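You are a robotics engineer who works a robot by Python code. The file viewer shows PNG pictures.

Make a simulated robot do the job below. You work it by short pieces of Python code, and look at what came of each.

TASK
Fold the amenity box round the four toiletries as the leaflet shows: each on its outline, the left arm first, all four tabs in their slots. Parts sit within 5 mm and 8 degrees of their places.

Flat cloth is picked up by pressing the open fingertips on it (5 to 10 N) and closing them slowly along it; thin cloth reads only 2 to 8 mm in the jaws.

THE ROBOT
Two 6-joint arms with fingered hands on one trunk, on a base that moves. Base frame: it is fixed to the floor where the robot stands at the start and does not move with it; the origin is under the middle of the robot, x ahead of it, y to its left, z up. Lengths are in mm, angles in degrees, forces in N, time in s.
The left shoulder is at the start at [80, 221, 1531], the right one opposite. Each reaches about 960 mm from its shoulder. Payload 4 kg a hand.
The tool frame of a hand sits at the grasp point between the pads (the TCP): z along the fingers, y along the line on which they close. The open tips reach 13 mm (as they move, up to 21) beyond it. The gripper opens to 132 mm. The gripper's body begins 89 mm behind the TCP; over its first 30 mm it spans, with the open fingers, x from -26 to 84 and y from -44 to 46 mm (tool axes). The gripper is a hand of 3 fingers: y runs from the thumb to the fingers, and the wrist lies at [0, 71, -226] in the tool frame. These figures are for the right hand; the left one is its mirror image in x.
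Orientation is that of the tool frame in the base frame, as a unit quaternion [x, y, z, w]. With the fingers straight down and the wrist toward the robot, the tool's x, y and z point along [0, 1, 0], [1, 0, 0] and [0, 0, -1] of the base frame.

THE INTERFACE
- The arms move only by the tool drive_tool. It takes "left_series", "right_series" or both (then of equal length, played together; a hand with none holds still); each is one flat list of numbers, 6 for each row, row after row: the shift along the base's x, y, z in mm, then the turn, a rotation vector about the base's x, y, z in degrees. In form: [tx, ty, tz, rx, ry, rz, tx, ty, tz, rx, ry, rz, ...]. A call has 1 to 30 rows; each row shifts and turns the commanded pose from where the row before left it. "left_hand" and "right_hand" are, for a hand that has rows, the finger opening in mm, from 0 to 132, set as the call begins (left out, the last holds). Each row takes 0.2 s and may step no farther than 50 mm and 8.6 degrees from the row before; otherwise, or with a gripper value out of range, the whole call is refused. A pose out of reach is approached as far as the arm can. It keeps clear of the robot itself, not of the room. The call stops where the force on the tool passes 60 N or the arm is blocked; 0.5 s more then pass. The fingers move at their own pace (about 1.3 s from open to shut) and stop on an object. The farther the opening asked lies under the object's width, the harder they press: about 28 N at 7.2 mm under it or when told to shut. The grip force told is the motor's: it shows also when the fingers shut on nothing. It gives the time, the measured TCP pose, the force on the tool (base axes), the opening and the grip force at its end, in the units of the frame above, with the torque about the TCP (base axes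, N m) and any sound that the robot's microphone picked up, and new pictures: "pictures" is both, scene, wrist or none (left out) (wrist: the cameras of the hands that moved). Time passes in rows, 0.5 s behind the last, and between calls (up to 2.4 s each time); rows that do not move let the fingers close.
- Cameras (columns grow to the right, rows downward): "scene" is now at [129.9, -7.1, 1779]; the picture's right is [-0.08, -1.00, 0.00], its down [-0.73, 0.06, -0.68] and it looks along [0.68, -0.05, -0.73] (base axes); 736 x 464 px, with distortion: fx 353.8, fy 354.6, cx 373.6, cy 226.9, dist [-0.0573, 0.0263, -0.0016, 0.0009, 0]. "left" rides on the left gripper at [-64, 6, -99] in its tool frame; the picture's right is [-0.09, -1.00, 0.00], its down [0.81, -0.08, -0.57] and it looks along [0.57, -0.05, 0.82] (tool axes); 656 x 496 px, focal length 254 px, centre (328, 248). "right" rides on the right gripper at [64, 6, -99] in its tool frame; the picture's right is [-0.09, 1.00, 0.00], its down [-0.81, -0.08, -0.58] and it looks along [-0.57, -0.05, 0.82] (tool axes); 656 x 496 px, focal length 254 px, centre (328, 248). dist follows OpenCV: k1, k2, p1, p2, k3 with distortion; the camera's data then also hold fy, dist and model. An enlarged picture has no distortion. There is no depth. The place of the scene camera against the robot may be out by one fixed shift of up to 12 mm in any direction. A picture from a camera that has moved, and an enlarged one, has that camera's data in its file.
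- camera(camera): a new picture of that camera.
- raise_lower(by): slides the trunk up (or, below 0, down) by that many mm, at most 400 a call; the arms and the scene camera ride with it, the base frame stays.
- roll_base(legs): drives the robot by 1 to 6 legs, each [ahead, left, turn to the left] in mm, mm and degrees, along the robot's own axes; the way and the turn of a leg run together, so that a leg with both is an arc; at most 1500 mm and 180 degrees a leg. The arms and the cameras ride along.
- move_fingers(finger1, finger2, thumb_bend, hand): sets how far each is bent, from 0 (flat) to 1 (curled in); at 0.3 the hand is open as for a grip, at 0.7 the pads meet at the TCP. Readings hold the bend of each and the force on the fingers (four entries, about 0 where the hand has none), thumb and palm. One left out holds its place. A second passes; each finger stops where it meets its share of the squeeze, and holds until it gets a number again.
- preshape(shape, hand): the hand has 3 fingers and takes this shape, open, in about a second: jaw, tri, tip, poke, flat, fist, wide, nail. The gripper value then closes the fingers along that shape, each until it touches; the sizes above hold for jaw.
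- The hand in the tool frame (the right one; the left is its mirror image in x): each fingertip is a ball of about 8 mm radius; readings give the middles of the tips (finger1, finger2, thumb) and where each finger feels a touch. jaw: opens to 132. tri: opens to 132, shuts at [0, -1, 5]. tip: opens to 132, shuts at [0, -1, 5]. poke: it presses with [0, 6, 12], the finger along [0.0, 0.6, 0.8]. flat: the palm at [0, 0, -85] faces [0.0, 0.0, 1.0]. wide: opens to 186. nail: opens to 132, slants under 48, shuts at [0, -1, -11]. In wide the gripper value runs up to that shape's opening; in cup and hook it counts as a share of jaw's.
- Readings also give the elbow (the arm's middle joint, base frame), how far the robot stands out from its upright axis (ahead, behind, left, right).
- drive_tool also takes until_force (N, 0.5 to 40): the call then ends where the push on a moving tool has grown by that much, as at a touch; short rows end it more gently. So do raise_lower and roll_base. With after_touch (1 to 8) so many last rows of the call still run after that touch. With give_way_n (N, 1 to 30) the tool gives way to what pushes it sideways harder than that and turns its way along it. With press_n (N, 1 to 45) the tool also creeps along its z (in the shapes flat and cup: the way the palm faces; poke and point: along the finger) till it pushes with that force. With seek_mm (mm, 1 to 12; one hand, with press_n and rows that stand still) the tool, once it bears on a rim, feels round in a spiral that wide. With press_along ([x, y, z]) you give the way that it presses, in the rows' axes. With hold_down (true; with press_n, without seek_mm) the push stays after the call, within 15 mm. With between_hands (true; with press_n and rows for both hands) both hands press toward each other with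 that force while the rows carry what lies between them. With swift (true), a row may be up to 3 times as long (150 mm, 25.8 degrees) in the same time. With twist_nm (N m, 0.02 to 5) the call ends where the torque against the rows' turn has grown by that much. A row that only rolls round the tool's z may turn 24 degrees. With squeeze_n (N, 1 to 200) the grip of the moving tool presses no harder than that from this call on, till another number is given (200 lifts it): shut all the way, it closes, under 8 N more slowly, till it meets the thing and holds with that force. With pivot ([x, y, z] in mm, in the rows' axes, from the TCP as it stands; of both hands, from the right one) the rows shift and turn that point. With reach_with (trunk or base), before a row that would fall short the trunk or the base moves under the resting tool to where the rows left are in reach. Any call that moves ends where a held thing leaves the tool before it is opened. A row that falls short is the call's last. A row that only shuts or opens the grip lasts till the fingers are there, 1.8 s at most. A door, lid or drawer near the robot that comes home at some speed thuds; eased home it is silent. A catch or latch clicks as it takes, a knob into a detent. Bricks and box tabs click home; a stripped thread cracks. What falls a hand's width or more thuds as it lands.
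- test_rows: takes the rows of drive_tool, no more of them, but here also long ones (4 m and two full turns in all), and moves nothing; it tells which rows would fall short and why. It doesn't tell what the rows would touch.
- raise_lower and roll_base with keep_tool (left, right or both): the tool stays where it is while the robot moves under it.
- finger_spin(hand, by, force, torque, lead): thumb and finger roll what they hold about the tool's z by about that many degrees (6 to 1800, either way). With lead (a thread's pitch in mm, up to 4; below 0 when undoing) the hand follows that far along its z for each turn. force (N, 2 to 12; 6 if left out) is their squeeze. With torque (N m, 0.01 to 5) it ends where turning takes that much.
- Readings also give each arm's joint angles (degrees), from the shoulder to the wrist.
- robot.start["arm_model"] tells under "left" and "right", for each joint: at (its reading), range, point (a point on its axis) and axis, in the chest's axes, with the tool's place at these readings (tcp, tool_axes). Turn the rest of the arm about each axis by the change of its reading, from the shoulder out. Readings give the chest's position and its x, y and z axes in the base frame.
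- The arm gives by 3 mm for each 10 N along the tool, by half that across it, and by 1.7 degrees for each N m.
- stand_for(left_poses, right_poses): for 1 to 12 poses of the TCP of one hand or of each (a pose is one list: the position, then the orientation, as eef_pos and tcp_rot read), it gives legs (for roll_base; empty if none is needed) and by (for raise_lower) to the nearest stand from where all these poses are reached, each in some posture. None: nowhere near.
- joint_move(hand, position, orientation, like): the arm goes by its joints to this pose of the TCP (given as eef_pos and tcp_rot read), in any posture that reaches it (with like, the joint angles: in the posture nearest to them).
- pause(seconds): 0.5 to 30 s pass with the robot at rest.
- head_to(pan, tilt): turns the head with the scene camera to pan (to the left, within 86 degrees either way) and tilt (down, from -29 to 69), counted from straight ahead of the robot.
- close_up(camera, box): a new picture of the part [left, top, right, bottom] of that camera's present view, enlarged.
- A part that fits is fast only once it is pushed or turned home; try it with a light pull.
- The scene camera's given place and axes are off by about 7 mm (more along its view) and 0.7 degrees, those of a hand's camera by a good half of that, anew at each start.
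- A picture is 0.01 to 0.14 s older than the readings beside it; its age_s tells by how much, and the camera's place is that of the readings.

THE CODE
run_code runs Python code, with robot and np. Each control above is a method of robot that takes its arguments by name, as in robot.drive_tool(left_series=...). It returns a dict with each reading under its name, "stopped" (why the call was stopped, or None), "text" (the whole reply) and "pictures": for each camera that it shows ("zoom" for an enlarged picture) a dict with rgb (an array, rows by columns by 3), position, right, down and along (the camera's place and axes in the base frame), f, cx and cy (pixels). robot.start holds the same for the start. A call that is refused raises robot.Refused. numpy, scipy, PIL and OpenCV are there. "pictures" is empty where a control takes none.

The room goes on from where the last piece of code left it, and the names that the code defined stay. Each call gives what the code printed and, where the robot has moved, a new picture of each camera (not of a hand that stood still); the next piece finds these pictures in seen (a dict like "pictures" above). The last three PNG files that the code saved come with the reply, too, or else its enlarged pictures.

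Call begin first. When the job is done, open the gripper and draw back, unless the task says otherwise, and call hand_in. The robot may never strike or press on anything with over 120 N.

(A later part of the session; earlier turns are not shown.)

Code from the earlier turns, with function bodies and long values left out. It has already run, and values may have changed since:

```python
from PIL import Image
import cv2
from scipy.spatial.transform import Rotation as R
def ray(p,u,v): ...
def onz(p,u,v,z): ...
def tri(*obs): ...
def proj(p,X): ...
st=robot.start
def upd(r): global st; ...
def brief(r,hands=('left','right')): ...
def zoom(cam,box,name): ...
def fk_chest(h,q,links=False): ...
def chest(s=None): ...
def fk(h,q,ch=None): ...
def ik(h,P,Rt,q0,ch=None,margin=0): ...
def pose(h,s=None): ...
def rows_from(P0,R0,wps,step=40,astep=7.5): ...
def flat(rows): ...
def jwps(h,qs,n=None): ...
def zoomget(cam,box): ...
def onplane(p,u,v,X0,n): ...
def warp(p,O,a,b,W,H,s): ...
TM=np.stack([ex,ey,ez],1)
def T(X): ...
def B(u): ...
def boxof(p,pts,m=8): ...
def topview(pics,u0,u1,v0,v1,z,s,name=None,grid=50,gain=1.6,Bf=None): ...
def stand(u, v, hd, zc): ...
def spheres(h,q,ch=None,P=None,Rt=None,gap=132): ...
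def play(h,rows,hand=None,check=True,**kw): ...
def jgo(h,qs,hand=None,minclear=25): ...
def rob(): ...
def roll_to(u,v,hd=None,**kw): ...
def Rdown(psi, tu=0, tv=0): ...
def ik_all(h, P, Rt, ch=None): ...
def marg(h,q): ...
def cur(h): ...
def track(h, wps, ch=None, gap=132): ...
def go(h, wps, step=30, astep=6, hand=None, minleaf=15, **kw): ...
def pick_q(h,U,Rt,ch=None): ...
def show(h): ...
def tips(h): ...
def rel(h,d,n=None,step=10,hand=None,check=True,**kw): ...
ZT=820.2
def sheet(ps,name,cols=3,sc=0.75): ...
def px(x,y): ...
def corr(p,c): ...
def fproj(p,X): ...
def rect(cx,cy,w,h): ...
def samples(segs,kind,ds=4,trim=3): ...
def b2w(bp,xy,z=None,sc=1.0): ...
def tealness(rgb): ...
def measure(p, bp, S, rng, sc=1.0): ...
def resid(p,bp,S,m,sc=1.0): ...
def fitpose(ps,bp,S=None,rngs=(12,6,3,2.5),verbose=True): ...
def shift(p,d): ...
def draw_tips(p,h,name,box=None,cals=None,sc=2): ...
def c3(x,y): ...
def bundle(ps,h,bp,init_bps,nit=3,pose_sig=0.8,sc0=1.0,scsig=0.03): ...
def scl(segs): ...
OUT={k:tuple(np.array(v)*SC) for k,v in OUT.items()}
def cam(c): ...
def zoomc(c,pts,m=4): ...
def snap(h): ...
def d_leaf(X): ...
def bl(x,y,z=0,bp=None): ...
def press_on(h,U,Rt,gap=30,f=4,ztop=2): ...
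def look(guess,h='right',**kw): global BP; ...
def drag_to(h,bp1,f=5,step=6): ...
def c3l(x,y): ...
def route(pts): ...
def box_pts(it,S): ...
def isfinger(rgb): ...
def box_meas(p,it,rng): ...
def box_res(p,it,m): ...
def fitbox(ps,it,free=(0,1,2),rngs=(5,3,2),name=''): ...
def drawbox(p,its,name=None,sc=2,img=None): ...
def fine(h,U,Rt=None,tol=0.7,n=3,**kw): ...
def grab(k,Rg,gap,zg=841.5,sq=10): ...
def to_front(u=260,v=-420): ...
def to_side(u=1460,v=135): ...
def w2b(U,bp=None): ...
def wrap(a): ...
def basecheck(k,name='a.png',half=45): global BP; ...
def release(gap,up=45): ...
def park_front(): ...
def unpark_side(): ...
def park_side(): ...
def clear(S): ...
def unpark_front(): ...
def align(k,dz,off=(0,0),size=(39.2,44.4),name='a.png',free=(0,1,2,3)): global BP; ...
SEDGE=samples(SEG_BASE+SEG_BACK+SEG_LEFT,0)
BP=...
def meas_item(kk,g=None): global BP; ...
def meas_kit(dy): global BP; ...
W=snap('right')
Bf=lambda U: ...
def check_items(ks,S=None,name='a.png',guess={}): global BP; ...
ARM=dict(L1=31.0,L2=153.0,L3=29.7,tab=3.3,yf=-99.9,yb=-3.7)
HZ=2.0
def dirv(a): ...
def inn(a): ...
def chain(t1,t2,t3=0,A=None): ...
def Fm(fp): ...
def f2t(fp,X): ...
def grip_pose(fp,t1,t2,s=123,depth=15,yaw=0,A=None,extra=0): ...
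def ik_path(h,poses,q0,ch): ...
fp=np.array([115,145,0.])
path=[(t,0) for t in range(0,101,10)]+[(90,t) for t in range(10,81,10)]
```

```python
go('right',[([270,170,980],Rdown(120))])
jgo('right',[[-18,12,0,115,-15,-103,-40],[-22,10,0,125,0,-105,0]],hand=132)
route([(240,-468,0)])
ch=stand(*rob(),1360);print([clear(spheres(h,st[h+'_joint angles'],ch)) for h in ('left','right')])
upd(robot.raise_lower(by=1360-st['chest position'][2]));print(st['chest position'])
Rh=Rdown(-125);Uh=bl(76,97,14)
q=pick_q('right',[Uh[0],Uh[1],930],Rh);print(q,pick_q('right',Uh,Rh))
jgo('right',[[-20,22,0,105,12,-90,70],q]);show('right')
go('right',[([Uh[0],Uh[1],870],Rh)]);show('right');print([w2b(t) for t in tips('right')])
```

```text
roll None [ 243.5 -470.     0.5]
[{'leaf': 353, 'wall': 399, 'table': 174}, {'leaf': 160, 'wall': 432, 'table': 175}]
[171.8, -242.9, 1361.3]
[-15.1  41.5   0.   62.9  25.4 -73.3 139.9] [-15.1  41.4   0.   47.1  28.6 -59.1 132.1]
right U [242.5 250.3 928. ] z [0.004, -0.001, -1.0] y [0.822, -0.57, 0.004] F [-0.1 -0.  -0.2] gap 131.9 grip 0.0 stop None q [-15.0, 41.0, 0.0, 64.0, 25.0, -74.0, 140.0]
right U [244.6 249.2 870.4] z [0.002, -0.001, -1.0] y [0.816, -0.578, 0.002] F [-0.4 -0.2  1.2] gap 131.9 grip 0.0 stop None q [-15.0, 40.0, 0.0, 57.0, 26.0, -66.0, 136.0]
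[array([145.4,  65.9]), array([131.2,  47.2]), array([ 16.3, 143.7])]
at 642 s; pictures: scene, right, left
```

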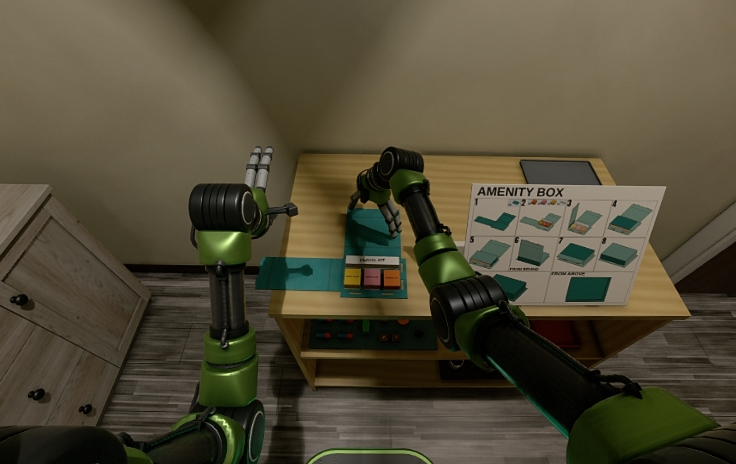

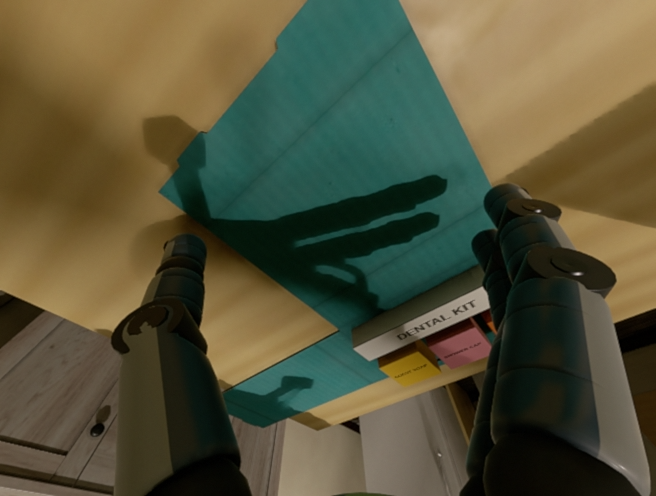

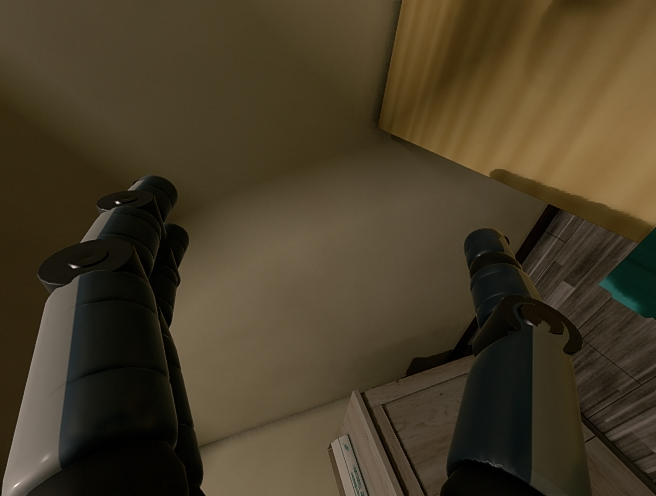

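```python
Uh=bl(73,95,14);press_on('right',Uh,Rdown(-130),gap=132,f=5);show('right');print(st['right_finger forces'],[w2b(t) for t in tips('right')])
drag_to('right',np.array([118,144,0.0]),step=3);show('right')
BP=np.array([118,144,0.0]);z=look(BP,S=SEDGE)
z,its=check_items(['yellow','pink','orange','white'])
```

```text
STOP stopped in row 6 (right hand): the force on the tool changed by as much as was asked; the commanded pose now lies on the row's line, as far along as the tool got
right U [239.1 244.1 835.2] z [-0.008, -0.004, -1.0] y [0.767, -0.642, -0.004] F [-0.2  0.   3.6] gap 131.3 grip 0.1 stop None q [-16.0, 38.0, 0.0, 53.0, 25.0, -59.0, 140.0]
[1.7, 1.3, 0.0, 0.1, 1.1, 0.0] [array([136.2,  56.3]), array([121.3,  38. ]), array([ 14.5, 143.3])]
right U [190.5 237.1 835.2] z [-0.005, -0.003, -1.0] y [0.771, -0.637, -0.002] F [2.7 0.4 4.9] gap 131.8 grip 0.1 stop None q [-20.0, 41.0, 0.0, 48.0, 23.0, -55.0, 143.0]
blank [121.18, 142.85, 0.74] n 221 med 0.23
blank [121.52, 142.58, 0.7] n 136 med 0.12
yellow [154.8, 72.8, 2.3, 845.0, 39.2, 44.4] n 55 med 0.19
   -> [ 3.2 -0.4] 1.6 deg
pink [203.6, 74.0, 2.8, 845.0, 39.2, 44.4] n 54 med 0.24
   -> [3.8 0.2] 2.1 deg
orange [241.6, 73.8, 2.8, 845.0, 39.2, 44.4] n 24 med 0.23
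   -> [-6.3 -0.4] 2.2 deg
white [199.8, 122.6, 0.1, 845.0, 135.3, 23.6] n 55 med 0.18
   -> [0.9 0.6] -0.6 deg
at 650 s; pictures: scene, right, a.png
```

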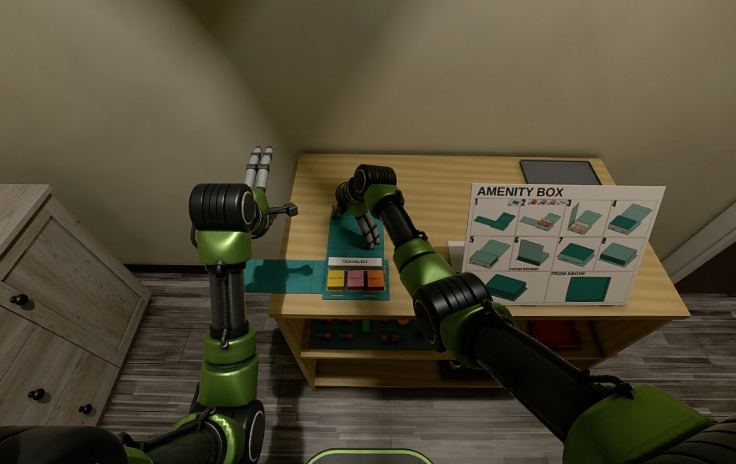

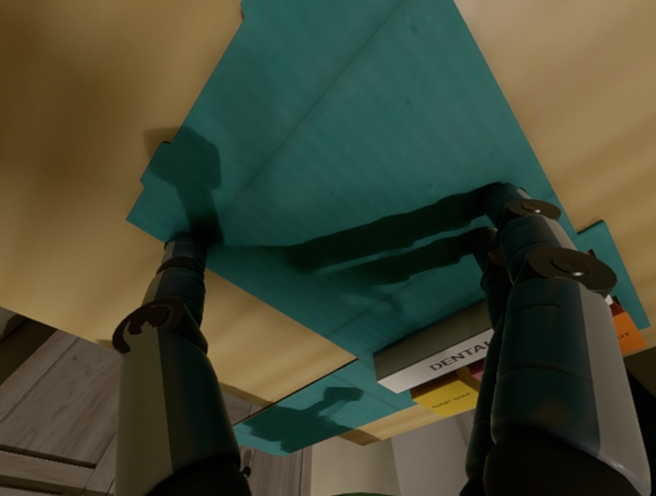

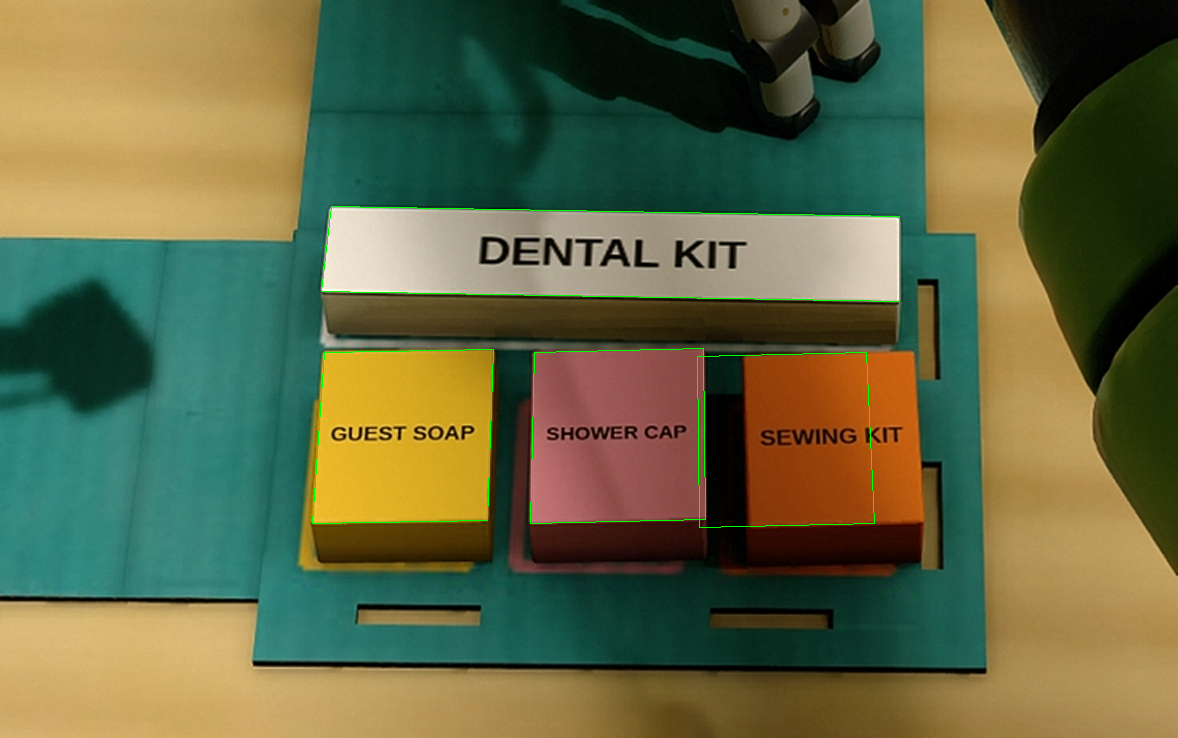

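```python
fp=BP.copy();YAW=20
def gp(t1,t2,**kw):
    kw.setdefault('yaw',YAW);return grip_pose(fp,t1,t2,**kw)
U,Rt=gp(90,0,depth=-80)
q,e=ik('left',B(U),Rt,[-16,-25,0,124,33,-43,60]);print(U,q,e)
jgo('left',[q],hand=50);show('left')
wps=[gp(t,0,depth=-80) for t in range(90,-1,-6)]
print(track('left',[(B(U),Rt) for U,Rt in wps],gap=50))
r=go('left',wps,step=30,astep=7);show('left')
```

```text
[122.2 -37.3 976.2] [-12.8 -37.6   0.  136.   50.2 -37.   51.2] 4.540714615744353e-13
left U [121.9 -31.  972.6] z [-0.017, 0.94, -0.34] y [-1.0, -0.017, 0.002] F [ 0.3  0.7 -0.4] gap 50.1 grip 0.1 stop None q [-13.0, -37.0, 0.0, 135.0, 50.0, -36.0, 51.0]
(array([ 42.2, -14.6,   0. ,  67. , 137.1, -96. ,  44.6]), np.float64(11.1), {'leaf': 303, 'wall': 623, 'table': 44}, np.float64(0.0))
NOT IN REACH: left hand would fall short: row 4, 5, 6, 7, 8, 9, 10, 11, 12, 13, 14, 15, 16 (row 4: the arm would meet the robot's body; short by 7.0 mm and 3.0 degrees; another posture of the arm reaches the last pose; with reach_with the robot looks for a place from which the rows are in reach)
left fingertips at the last pose, as now bent (base frame): [[344.0, 246.0, 790.0], [351.0, 223.0, 790.0], [346.0, 234.0, 857.0]]
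Traceback (most recent call last):
  File "code77", line 10, in <module>
    r=go('left',wps,step=30,astep=7);show('left')
  File "code17", line 20, in go
    return play(h,rows_from(P0,R0,W,step,astep),hand=hand,**kw)
  File "code14", line 9, in play
    print('NOT IN REACH:',t['text']);raise RuntimeError('reach')
                                     ^^^^^^^^^^^^^^^^^^^^^^^^^^^
RuntimeError: reach
at 654 s; pictures: scene, left
```

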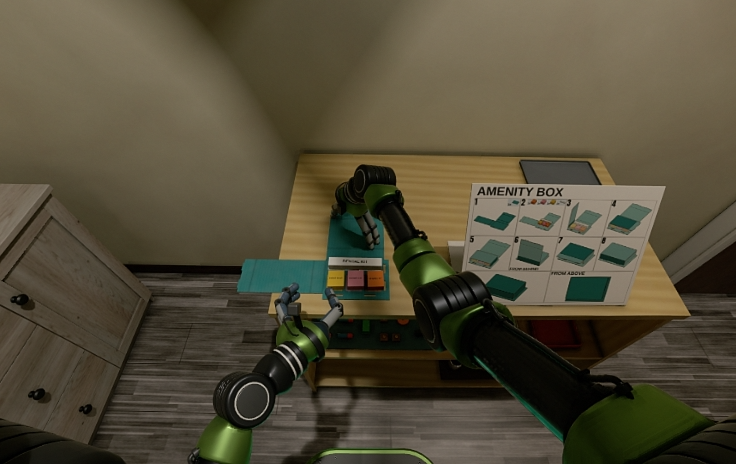

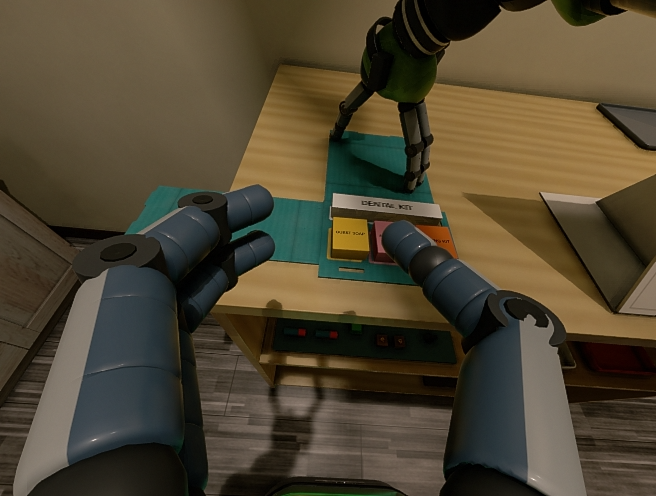

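```python
def test(h,wps):
    P0,R0=pose(h);rows=rows_from(P0,R0,[(B(U),Rt) for U,Rt in wps],400,12)
    t=robot.test_rows(**{h+'_series':flat(rows[:30])})['text'].split('\n')[0];return len(rows),t[:230]
for dep in (15,-20,-40):
    print(dep,test('left',[gp(t,0,depth=dep) for t in range(90,-1,-6)]))
print(test('left',[gp(90,t) for t in range(0,81,6)]))
```

```text
15 (16, 'every row is in reach')
-20 (16, "left hand would fall short: row 5, 6, 7, 8, 9, 10, 11, 12, 13, 14, 15, 16 (row 5: the arm would meet the robot's body; short by 4.0 mm and 1.0 degrees; another posture of the arm reaches the last pose; with reach_with the robot lo")
-40 (16, "left hand would fall short: row 5, 6, 7, 8, 9, 10, 11, 12, 13, 14, 15, 16 (row 5: the arm would meet the robot's body; short by 12.0 mm and 5.0 degrees; another posture of the arm reaches the last pose; with reach_with the robot l")
(14, 'every row is in reach')
at 654 s; pictures: scene
```

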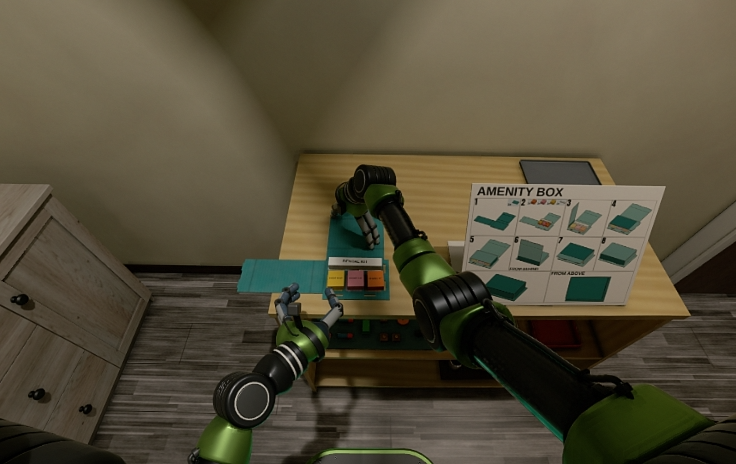

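```python
rel('right',[0,0,30])
r=roll_to(195,-485,keep_tool='right');show('right');show('left')
for dep in (15,-20,-40):
    print(dep,test('left',[gp(t,0,depth=dep) for t in range(90,-1,-6)]))
print(test('left',[gp(90,t) for t in range(0,81,6)]))
print(track('left',[(B(U),Rt) for U,Rt in [gp(t,0) for t in range(90,-1,-6)]],gap=50))
```

```text
roll None [ 195.3 -486.5    0.4]
right U [190.2 237.5 862.6] z [-0.01, 0.0, -1.0] y [0.767, -0.642, -0.008] F [ 0.2 -0.   0.1] gap 130.8 grip 0.1 stop None q [-16.0, 40.0, 0.0, 54.0, 24.0, -62.0, 141.0]
left U [ 75.5 -46.1 971.8] z [-0.015, 0.94, -0.341] y [-1.0, -0.016, 0.001] F [-0.4  0.1  0. ] gap 50.1 grip 0.0 stop None q [-13.0, -38.0, 0.0, 135.0, 50.0, -36.0, 51.0]
15 (16, 'every row is in reach')
-20 (16, "left hand would fall short: row 9, 10, 11, 12, 13, 14, 15, 16 (row 9: the arm would meet the robot's body; short by 9.0 mm and 3.0 degrees; another posture of the arm reaches the last pose; with reach_with the robot looks for a pl")
-40 (16, "left hand would fall short: row 8, 9, 10, 11, 12, 13, 14, 15, 16 (row 8: the arm would meet the robot's body; short by 12.0 mm and 4.0 degrees; another posture of the arm reaches the last pose; with reach_with the robot looks for ")
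(14, 'left hand would fall short: row 8, 9, 10, 11, 12, 13, 14 (row 8: the arm would meet the other arm; short by 8.0 mm and 3.0 degrees; another posture of the arm reaches the last pose; with reach_with the robot looks for a place from')
(array([ 18. ,  -4.3,   0. ,  57.5, 152. , -84.1,  29.4]), np.float64(12.0), {'leaf': 273, 'wall': 528, 'table': 14}, np.float64(0.0))
at 657 s; pictures: scene, right, left
```

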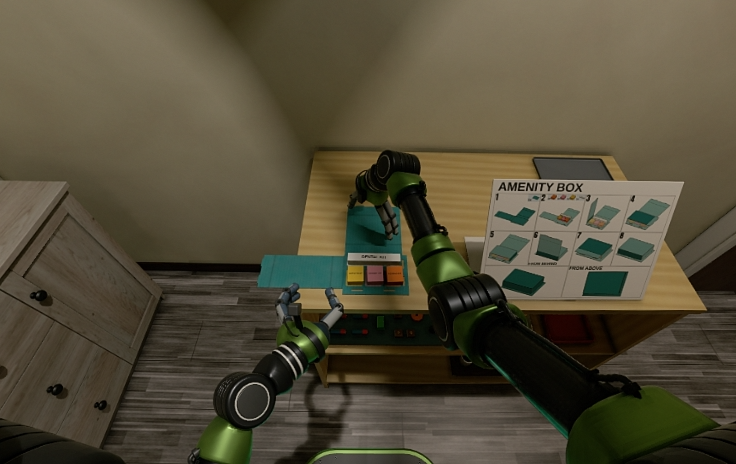

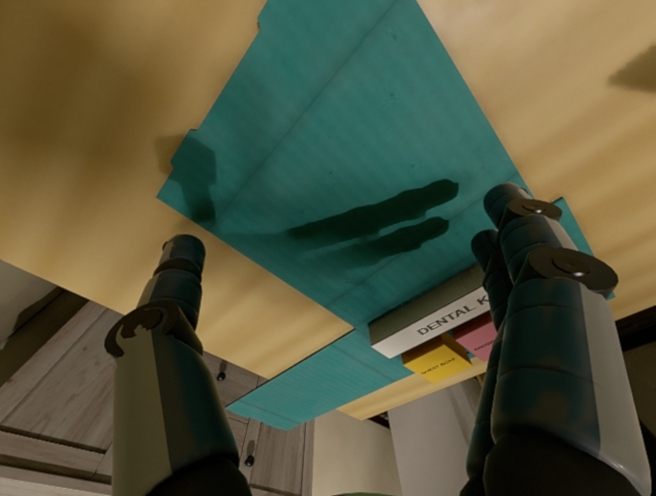

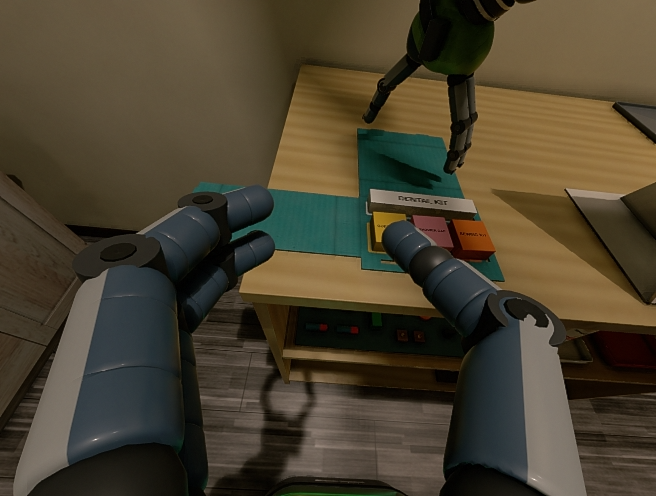

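```python
rel('right',[0,0,50])
r=roll_to(220,-525);show('right');show('left')
for YAW in (20,12):
    for dep in (15,-25):
        print(YAW,dep,test('left',[gp(t,0,depth=dep) for t in range(90,-1,-6)]))
    print(test('left',[gp(90,t) for t in range(0,81,6)]))
    print(track('left',[(B(U),Rt) for U,Rt in [gp(t,0) for t in range(90,-1,-6)]],gap=50))
for U,psi in ((bl(73,95,14),-130),(bl(73,80,14),-150),(bl(73,75,14),-135)):
    print(pick_q('right',U,Rdown(psi)),pick_q('right',U,Rdown(psi),stand(*rob(),1320)))
```

```text
roll None [ 223.3 -522.4    0.4]
right U [212.6 200.3 914.4] z [-0.01, 0.0, -1.0] y [0.767, -0.642, -0.008] F [-0.8  0.3  1.6] gap 130.8 grip 0.0 stop None q [-16.0, 41.0, 0.0, 62.0, 23.0, -69.0, 145.0]
left U [ 99.  -83.8 971.3] z [-0.017, 0.94, -0.34] y [-1.0, -0.017, 0.002] F [-0.3 -0.7 -0.5] gap 50.1 grip 0.0 stop None q [-13.0, -37.0, 0.0, 135.0, 50.0, -36.0, 51.0]
20 15 (16, 'every row is in reach')
20 -25 (16, 'every row is in reach')
(14, 'every row is in reach')
(array([ 19.6,   3.1,   0. ,  49.2, 150.9, -85.6,  30.1]), np.float64(13.1), {'leaf': 273, 'wall': 528, 'table': 14}, np.float64(0.0))
12 15 (16, 'every row is in reach')
12 -25 (16, 'every row is in reach')
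(14, 'every row is in reach')
(array([ 14.4,   0.1,   0. ,  52.8, 160. , -80.7,  20.8]), np.float64(4.0), {'leaf': 273, 'wall': 529, 'table': 10}, np.float64(0.0))
None [-16.6  55.3   0.   27.5  26.8 -51.  136. ]
[-18.9  48.3   0.   34.3  10.1 -43.6 164.3] [-19.   46.6   0.   44.3   8.7 -51.9 166.5]
[-17.4  48.8   0.   33.4  23.4 -47.9 142.3] [-17.6  46.9   0.   43.7  20.7 -55.8 146.7]
at 660 s; pictures: scene, right, left
```

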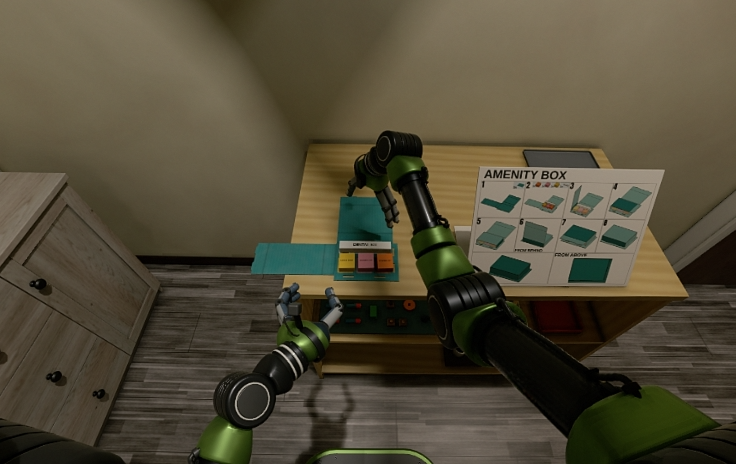

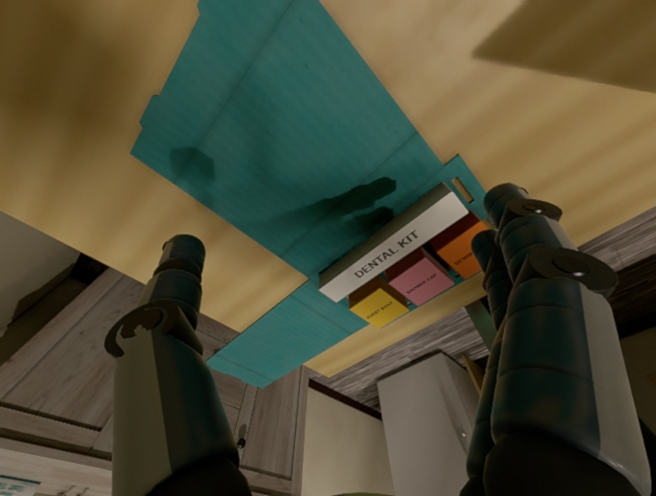

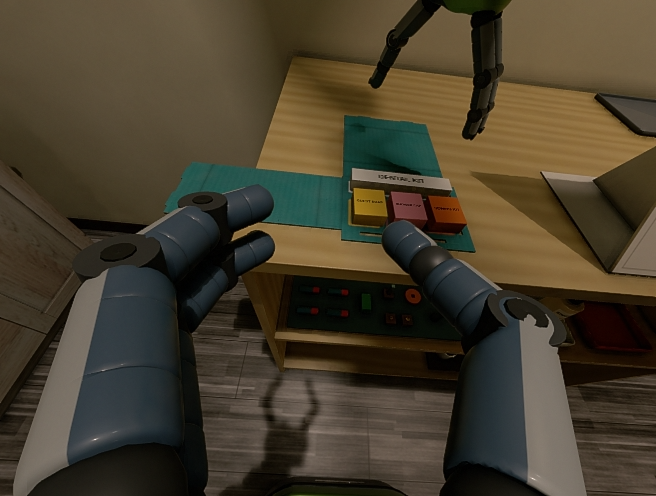

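```python
YAW=20
wps=[gp(t,0,depth=-35,extra=6) for t in range(90,-1,-6)]
r=go('left',wps,step=30,astep=7,until_force=6);show('left');print(gp(0,0,depth=-35,extra=6)[0],tips('left'))
```

```text
left U [-35.2   6.7 822.6] z [0.33, 0.944, -0.003] y [-0.001, -0.003, -1.0] F [ 0.  -0.1 -0.3] gap 50.1 grip 0.0 stop None q [25.0, -5.0, 0.0, 60.0, 147.0, -86.0, 35.0]
[-36.8   5.7 820.7] [[-44.5  14.8 789.5]
 [-22.6   7.7 789.7]
 [-34.2  10.9 856.6]]
at 675 s; pictures: scene, left
```

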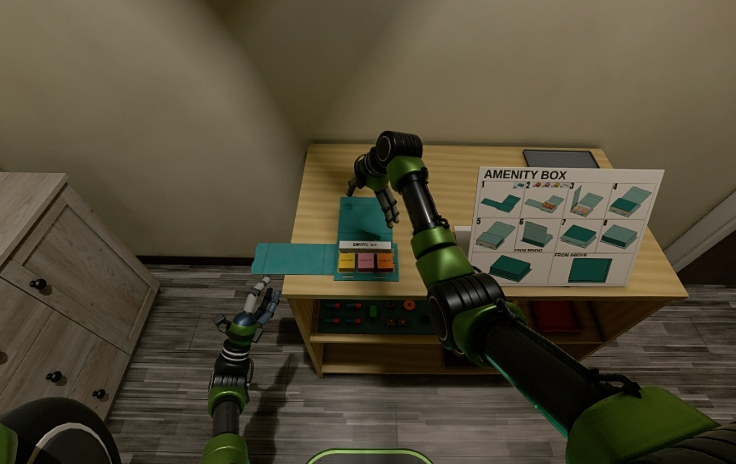

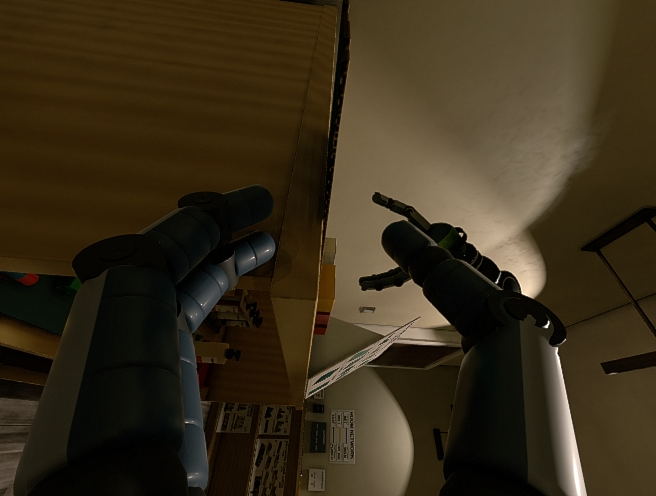

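```python
SG=126
def gp(t1,t2,**kw):
    kw.setdefault('yaw',YAW);kw.setdefault('s',SG);return grip_pose(fp,t1,t2,**kw)
U,Rt=gp(0.6,0);print(U)
r=go('left',[(U,Rt)],step=6,hand=26,until_force=4);fine('left',U,Rt);show('left');print(tips('left'))
Wl=cam('left');zl=zoomget('left',[250,150,420,300]);Image.fromarray(np.clip(zl['rgb']*2.2,0,255).astype(np.uint8)).save('a.png')
r=play('left',[[0]*6]*8,hand=0,squeeze_n=12);show('left');print(r['left_mean force'],r['left_finger forces'],r.get('left_touch'),tips('left'))
z=look(BP,S=SEDGE)
```

```text
[-34.4  55.8 822.3]
left U [-37.8  54.9 821.6] z [0.33, 0.944, 0.003] y [-0.013, 0.008, -1.0] F [-0.6 -0.2 -0.4] gap 23.9 grip 0.1 stop None q [21.0, 2.0, 0.0, 51.0, 150.0, -86.0, 31.0]
[[-47.6  64.3 800.8]
 [-26.1  56.2 800.7]
 [-35.9  57.9 843.7]]
left U [-38.   55.1 821.6] z [0.33, 0.944, 0.003] y [-0.013, 0.008, -1.0] F [ 1.3 -0.3  0. ] gap 0.2 grip 12.2 stop None q [21.0, 2.0, 0.0, 51.0, 150.0, -86.0, 31.0]
[0.23, -0.16, 0.0] [5.7, 5.1, 0.0, 0.0, 10.5, 0.0] [[-11.7, 2.0, 5.4], [11.0, 1.7, 4.9], [-0.3, 0.1, 3.4]] [[-47.9  64.  813.4]
 [-25.4  56.1 812.9]
 [-36.7  57.7 829.2]]
blank [120.06, 142.72, 1.0] n 222 med 0.31
at 682 s; pictures: scene, left, a.png
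```

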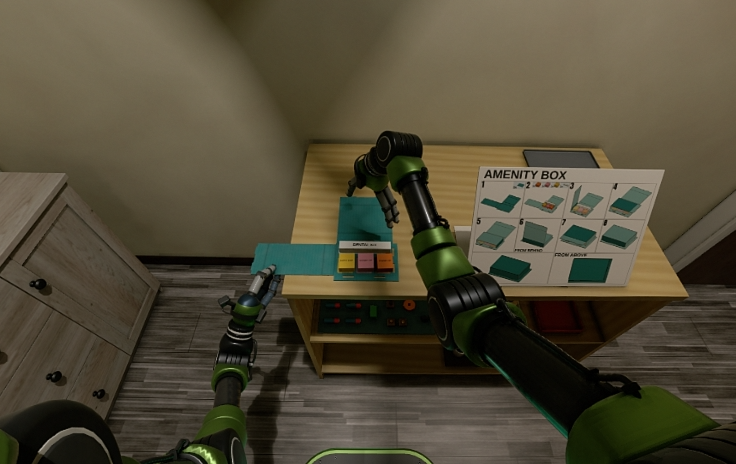

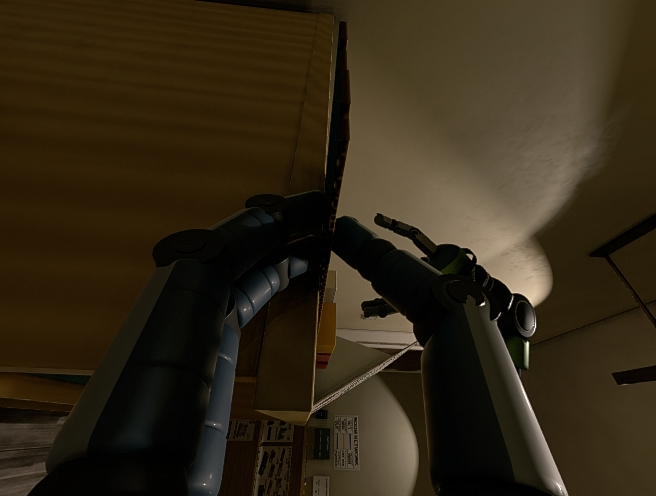

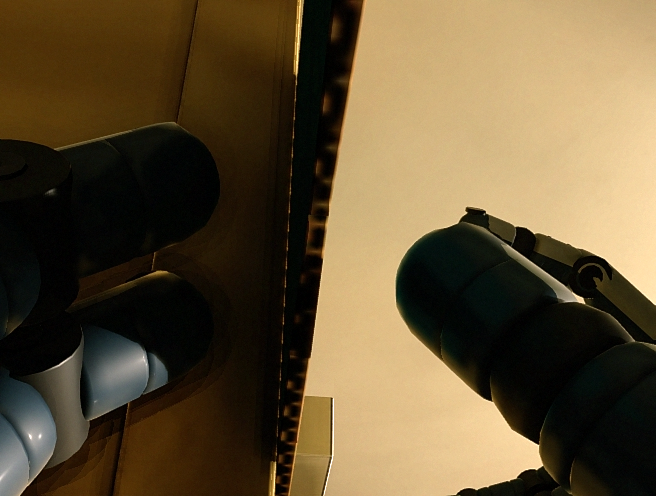

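```python
def swing_rows(h,C,axis,deg,step=2.0,dshift=(0,0,0),start=None):
    P,Rt=start or pose(h);n=int(np.ceil(abs(deg)/step));rows=[];Cw=B(C);ax=TM@np.array(axis,float)
    Rs=R.from_rotvec(ax*deg/n,degrees=True)
    for i in range(n):
        P1=Cw+Rs.apply(P-Cw);rows.append(np.r_[P1-P+TM@np.array(dshift)/n,ax*deg/n]);P=P1
    return rows
def axis_of(fp): return Fm(fp)@np.array([0,1.,0])
def overlay(p,fp,angs,A=None,name='a.png',sc=1.5,img=None,col=(255,0,0),gain=1.7):
    A=A or ARM
    if img is None: img=cv2.resize(np.clip(p['rgb']*gain,0,255).astype(np.uint8),None,fx=sc,fy=sc,interpolation=cv2.INTER_CUBIC)
    ch_=chain(*angs,A=A)
    def dr(pts): cv2.polylines(img,[np.round((fproj(p,np.array([B(f2t(fp,x)) for x in pts]))+.5)*sc-.5).astype(np.int32)],False,col,1)
    for y in (A['yf'],A['yb']): dr([c+[0,y,0] for c in ch_[:4]])
    for c in ch_[:4]: dr([c+[0,A['yf'],0],c+[0,A['yb'],0]])
    pts=b2w(BP,[[0,0],[0.3,-115.6],[165.1,-115.6],[165.1,0],[0,0]]);cv2.polylines(img,[np.round((fproj(p,pts)+.5)*sc-.5).astype(np.int32)],False,(255,255,0),1)
    if name: Image.fromarray(img).save(name)
    return img
def scene_zoom(zmax=120):
    return zoomc('scene',b2w(BP,[[-220,-125,0],[175,-125,0],[175,30,zmax],[-220,30,zmax]]),3)
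fp=np.array([120.5,142.8,0.6]);BP=fp.copy()
C1=f2t(fp,[0,0,HZ])
r=play('left',swing_rows('left',C1,axis_of(fp),15,step=1.5)+[np.zeros(6)]*3,until_force=6);show('left');print(r.get('left_mean force'),r['left_finger forces'],r['left_ft_torque'])
z=scene_zoom(60);overlay(z,fp,(15.5,0,0))
zl=zoomget('left',[230,200,430,440]);Image.fromarray(np.clip(zl['rgb']*2.0,0,255).astype(np.uint8)).save('b.png')
```

```text
left U [-33.   55.3 864. ] z [0.317, 0.945, -0.086] y [-0.273, 0.005, -0.962] F [-0.1  0.4 -1.3] gap 0.2 grip 12.3 stop None q [23.0, -5.0, 0.0, 72.0, 136.0, -76.0, 32.0]
[-0.12, 0.17, -0.26] [5.8, 5.5, 0.1, 0.0, 10.8, 0.1] [-0.02, 0.01, 0.04]
at 684 s; pictures: scene, left, a.png, b.png
```

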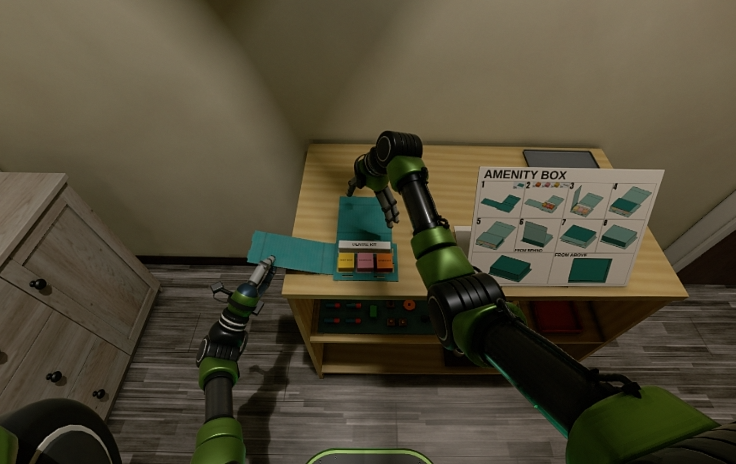

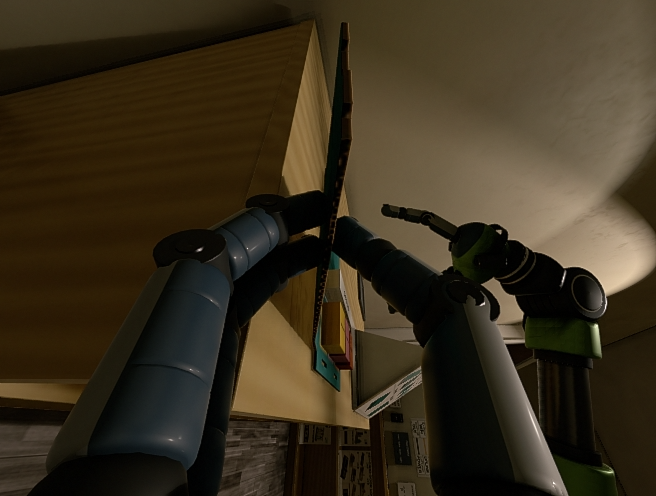

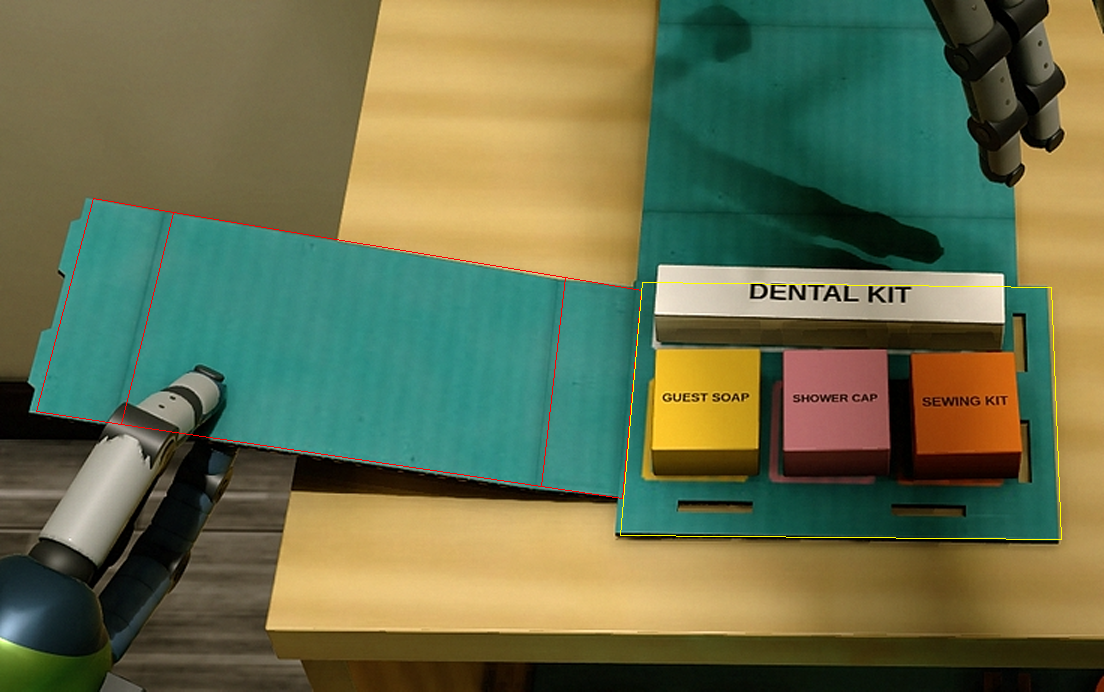

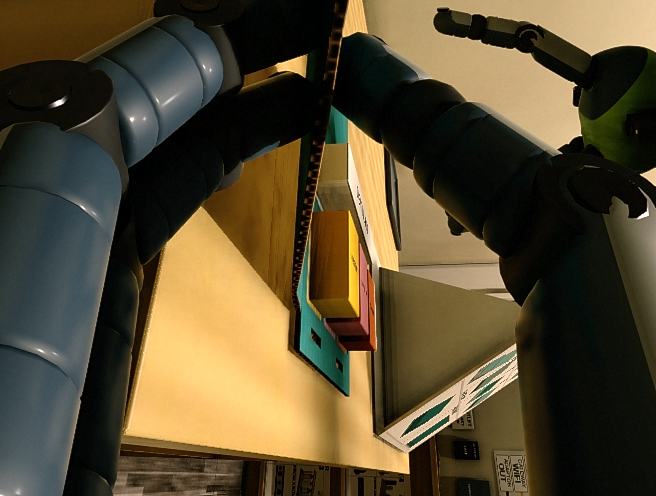

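```python
r=play('left',swing_rows('left',C1,axis_of(fp),20,step=1.5,dshift=(0.3,0,-0.8))+[np.zeros(6)]*8,until_force=6);show('left');print(r.get('left_mean force'),r['left_finger forces'],r['left_ft_torque'])
r=upd(robot.pause(seconds=4));print(r['left_mean force'],r['left_finger forces'])
z=scene_zoom(130);i1=overlay(z,fp,(35.5,0,0),name=None,sc=1.2)
zl=zoomget('left',[230,200,430,440]);Image.fromarray(np.clip(zl['rgb']*2.0,0,255).astype(np.uint8)).save('b.png')
r=play('left',[[0]*6]*8,hand=30);print(r['left_finger forces'],r.get('left_touch'))
z=scene_zoom(130);i2=overlay(z,fp,(35.5,0,0),name=None,sc=1.2)
Image.fromarray(np.vstack([i1,i2])).save('a.png')
```

```text
left U [ -9.   55.4 914. ] z [0.27, 0.942, -0.2] y [-0.582, -0.005, -0.813] F [ 0.2 -0.8 -0.5] gap 0.8 grip 12.0 stop None q [21.0, -10.0, 0.0, 93.0, 118.0, -66.0, 34.0]
[-0.33, 0.22, -0.24] [6.5, 4.5, 0.0, 0.0, 10.4, 0.0] [-0.03, 0.03, 0.04]
[0.0, 0.18, -0.49] [5.5, 5.2, 0.0, 0.1, 10.3, 0.0]
[0.3, 0.0, 0.0, 0.0, 0.1, 0.0] [[-12.2, 15.3, 5.1], None, None]
at 696 s; pictures: scene, left, b.png, a.png
```

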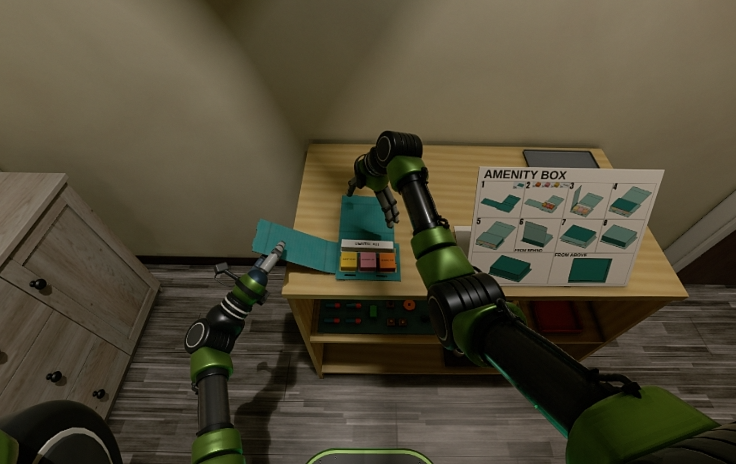

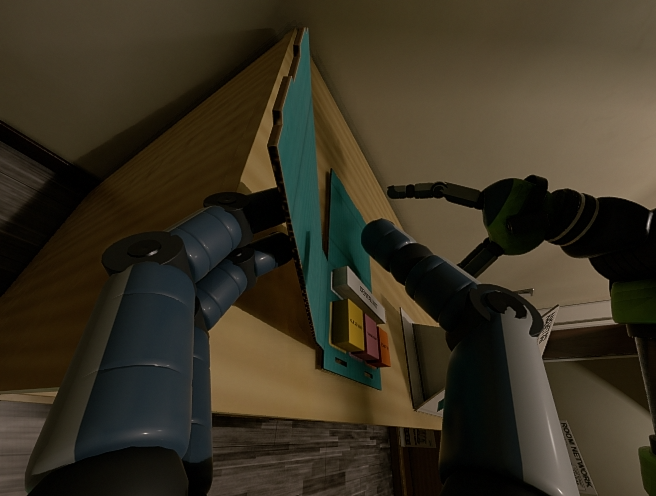

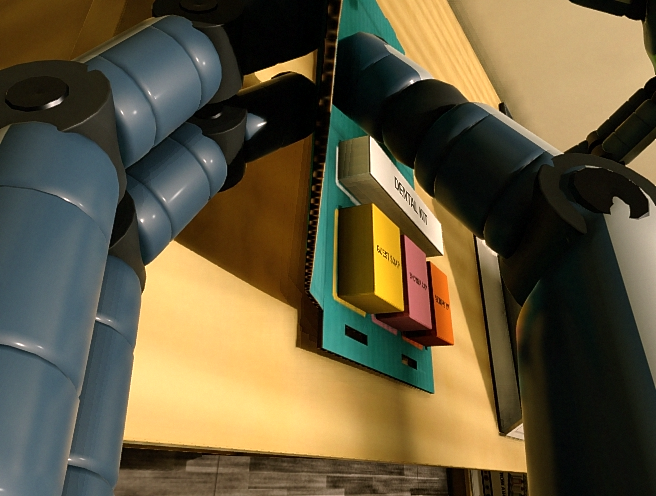

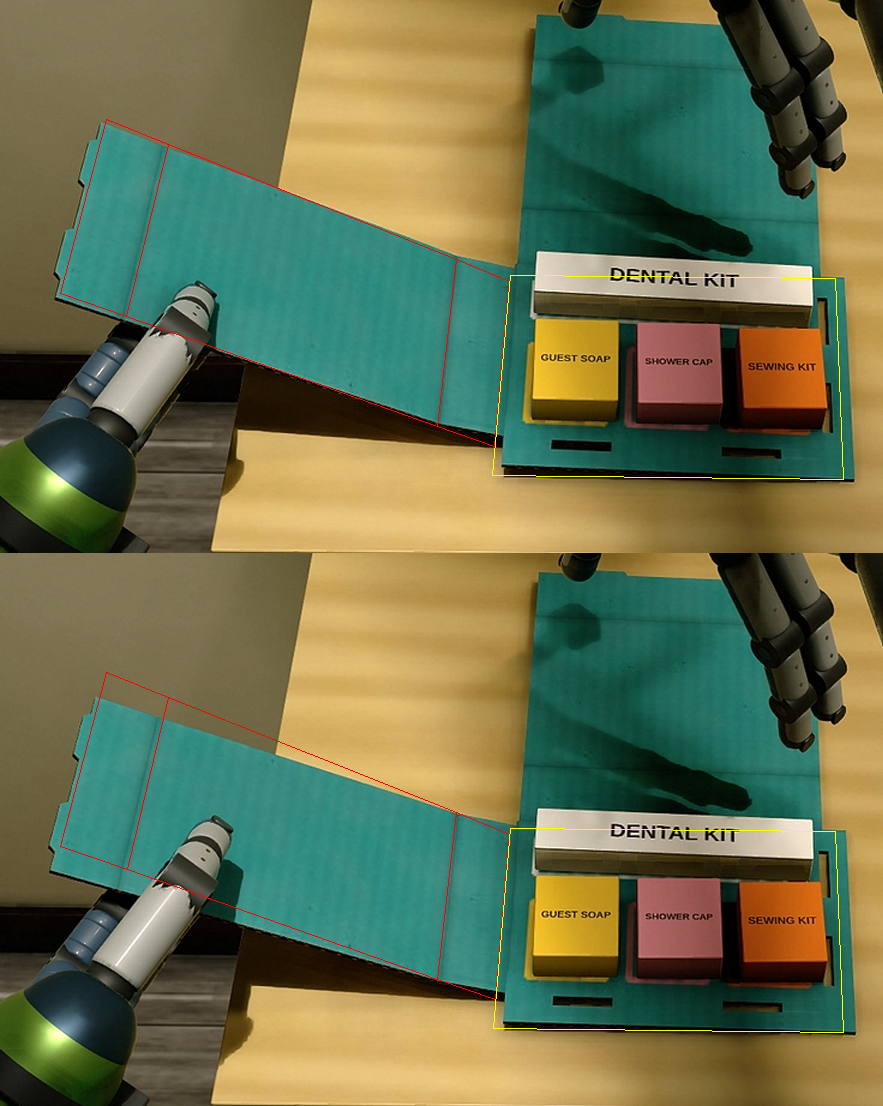

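```python
ims=[]
for i in range(3):
    r=play('left',swing_rows('left',C1,axis_of(fp),-9,step=1.5)+[np.zeros(6)]*3,until_force=6);print(cur('left')[0],r['left_finger forces'],r.get('left_touch'))
    z=scene_zoom(130);ims.append(overlay(z,fp,(35.5-9*(i+1)-5,0,0),name=None,sc=1.0)[60:])
    if not r.get('left_touch'): break
Image.fromarray(np.vstack(ims)).save('a.png')
```

```text
[-21.4  55.7 892.5] [0.2, 0.0, 0.0, 0.0, 0.0, 0.1] None
at 698 s; pictures: scene, left, a.png
```

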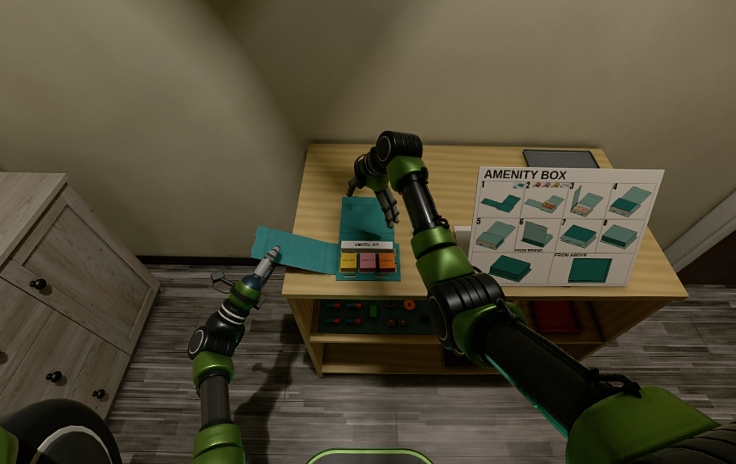

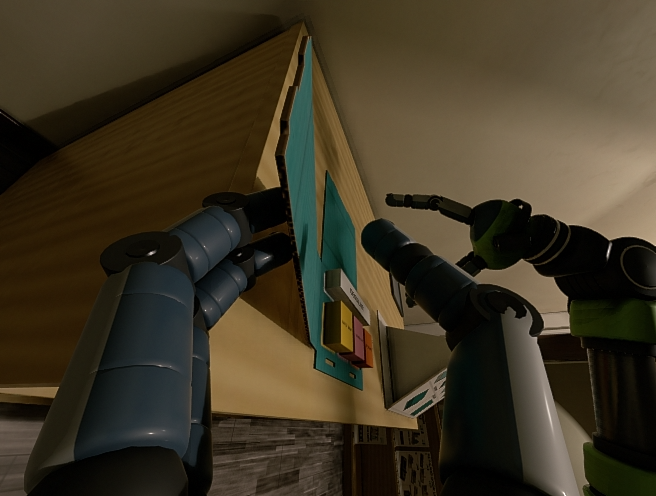

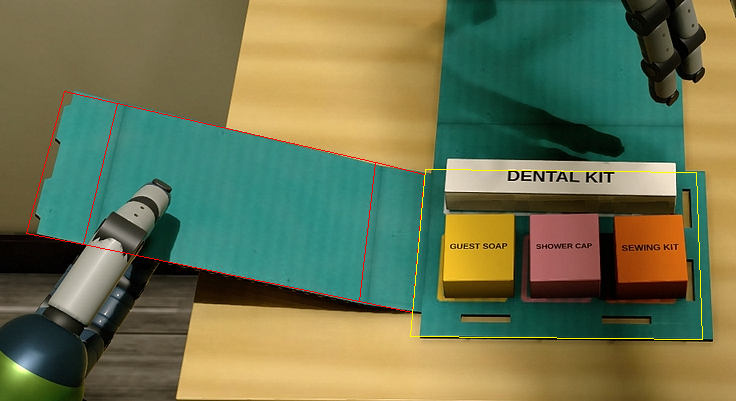

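```python
ims=[];cs=[]
for i in range(3):
    r=play('left',swing_rows('left',C1,axis_of(fp),-6,step=1.5)+[np.zeros(6)]*3,until_force=6);print(cur('left')[0],r['left_finger forces'],r.get('left_touch'))
    z=scene_zoom(130);ims.append(overlay(z,fp+[4,0,0],(21.5-6*(i+1),0,0),name=None,sc=1.0)[100:400]);cs.append(cam('left'))
Image.fromarray(np.vstack(ims)).save('a.png');sheet(cs,'b.png',3,0.7)
```

```text
[-28.5  56.2 876.6] [0.3, 0.0, 0.1, 0.0, 0.0, 0.0] None
[-32.1  55.8 859.4] [0.2, 0.1, 0.1, 0.1, 0.0, 0.0] None
[-36.   56.  843.9] [0.1, 0.1, 0.0, 0.0, 0.0, 0.0] None
at 703 s; pictures: scene, left, a.png, b.png
```

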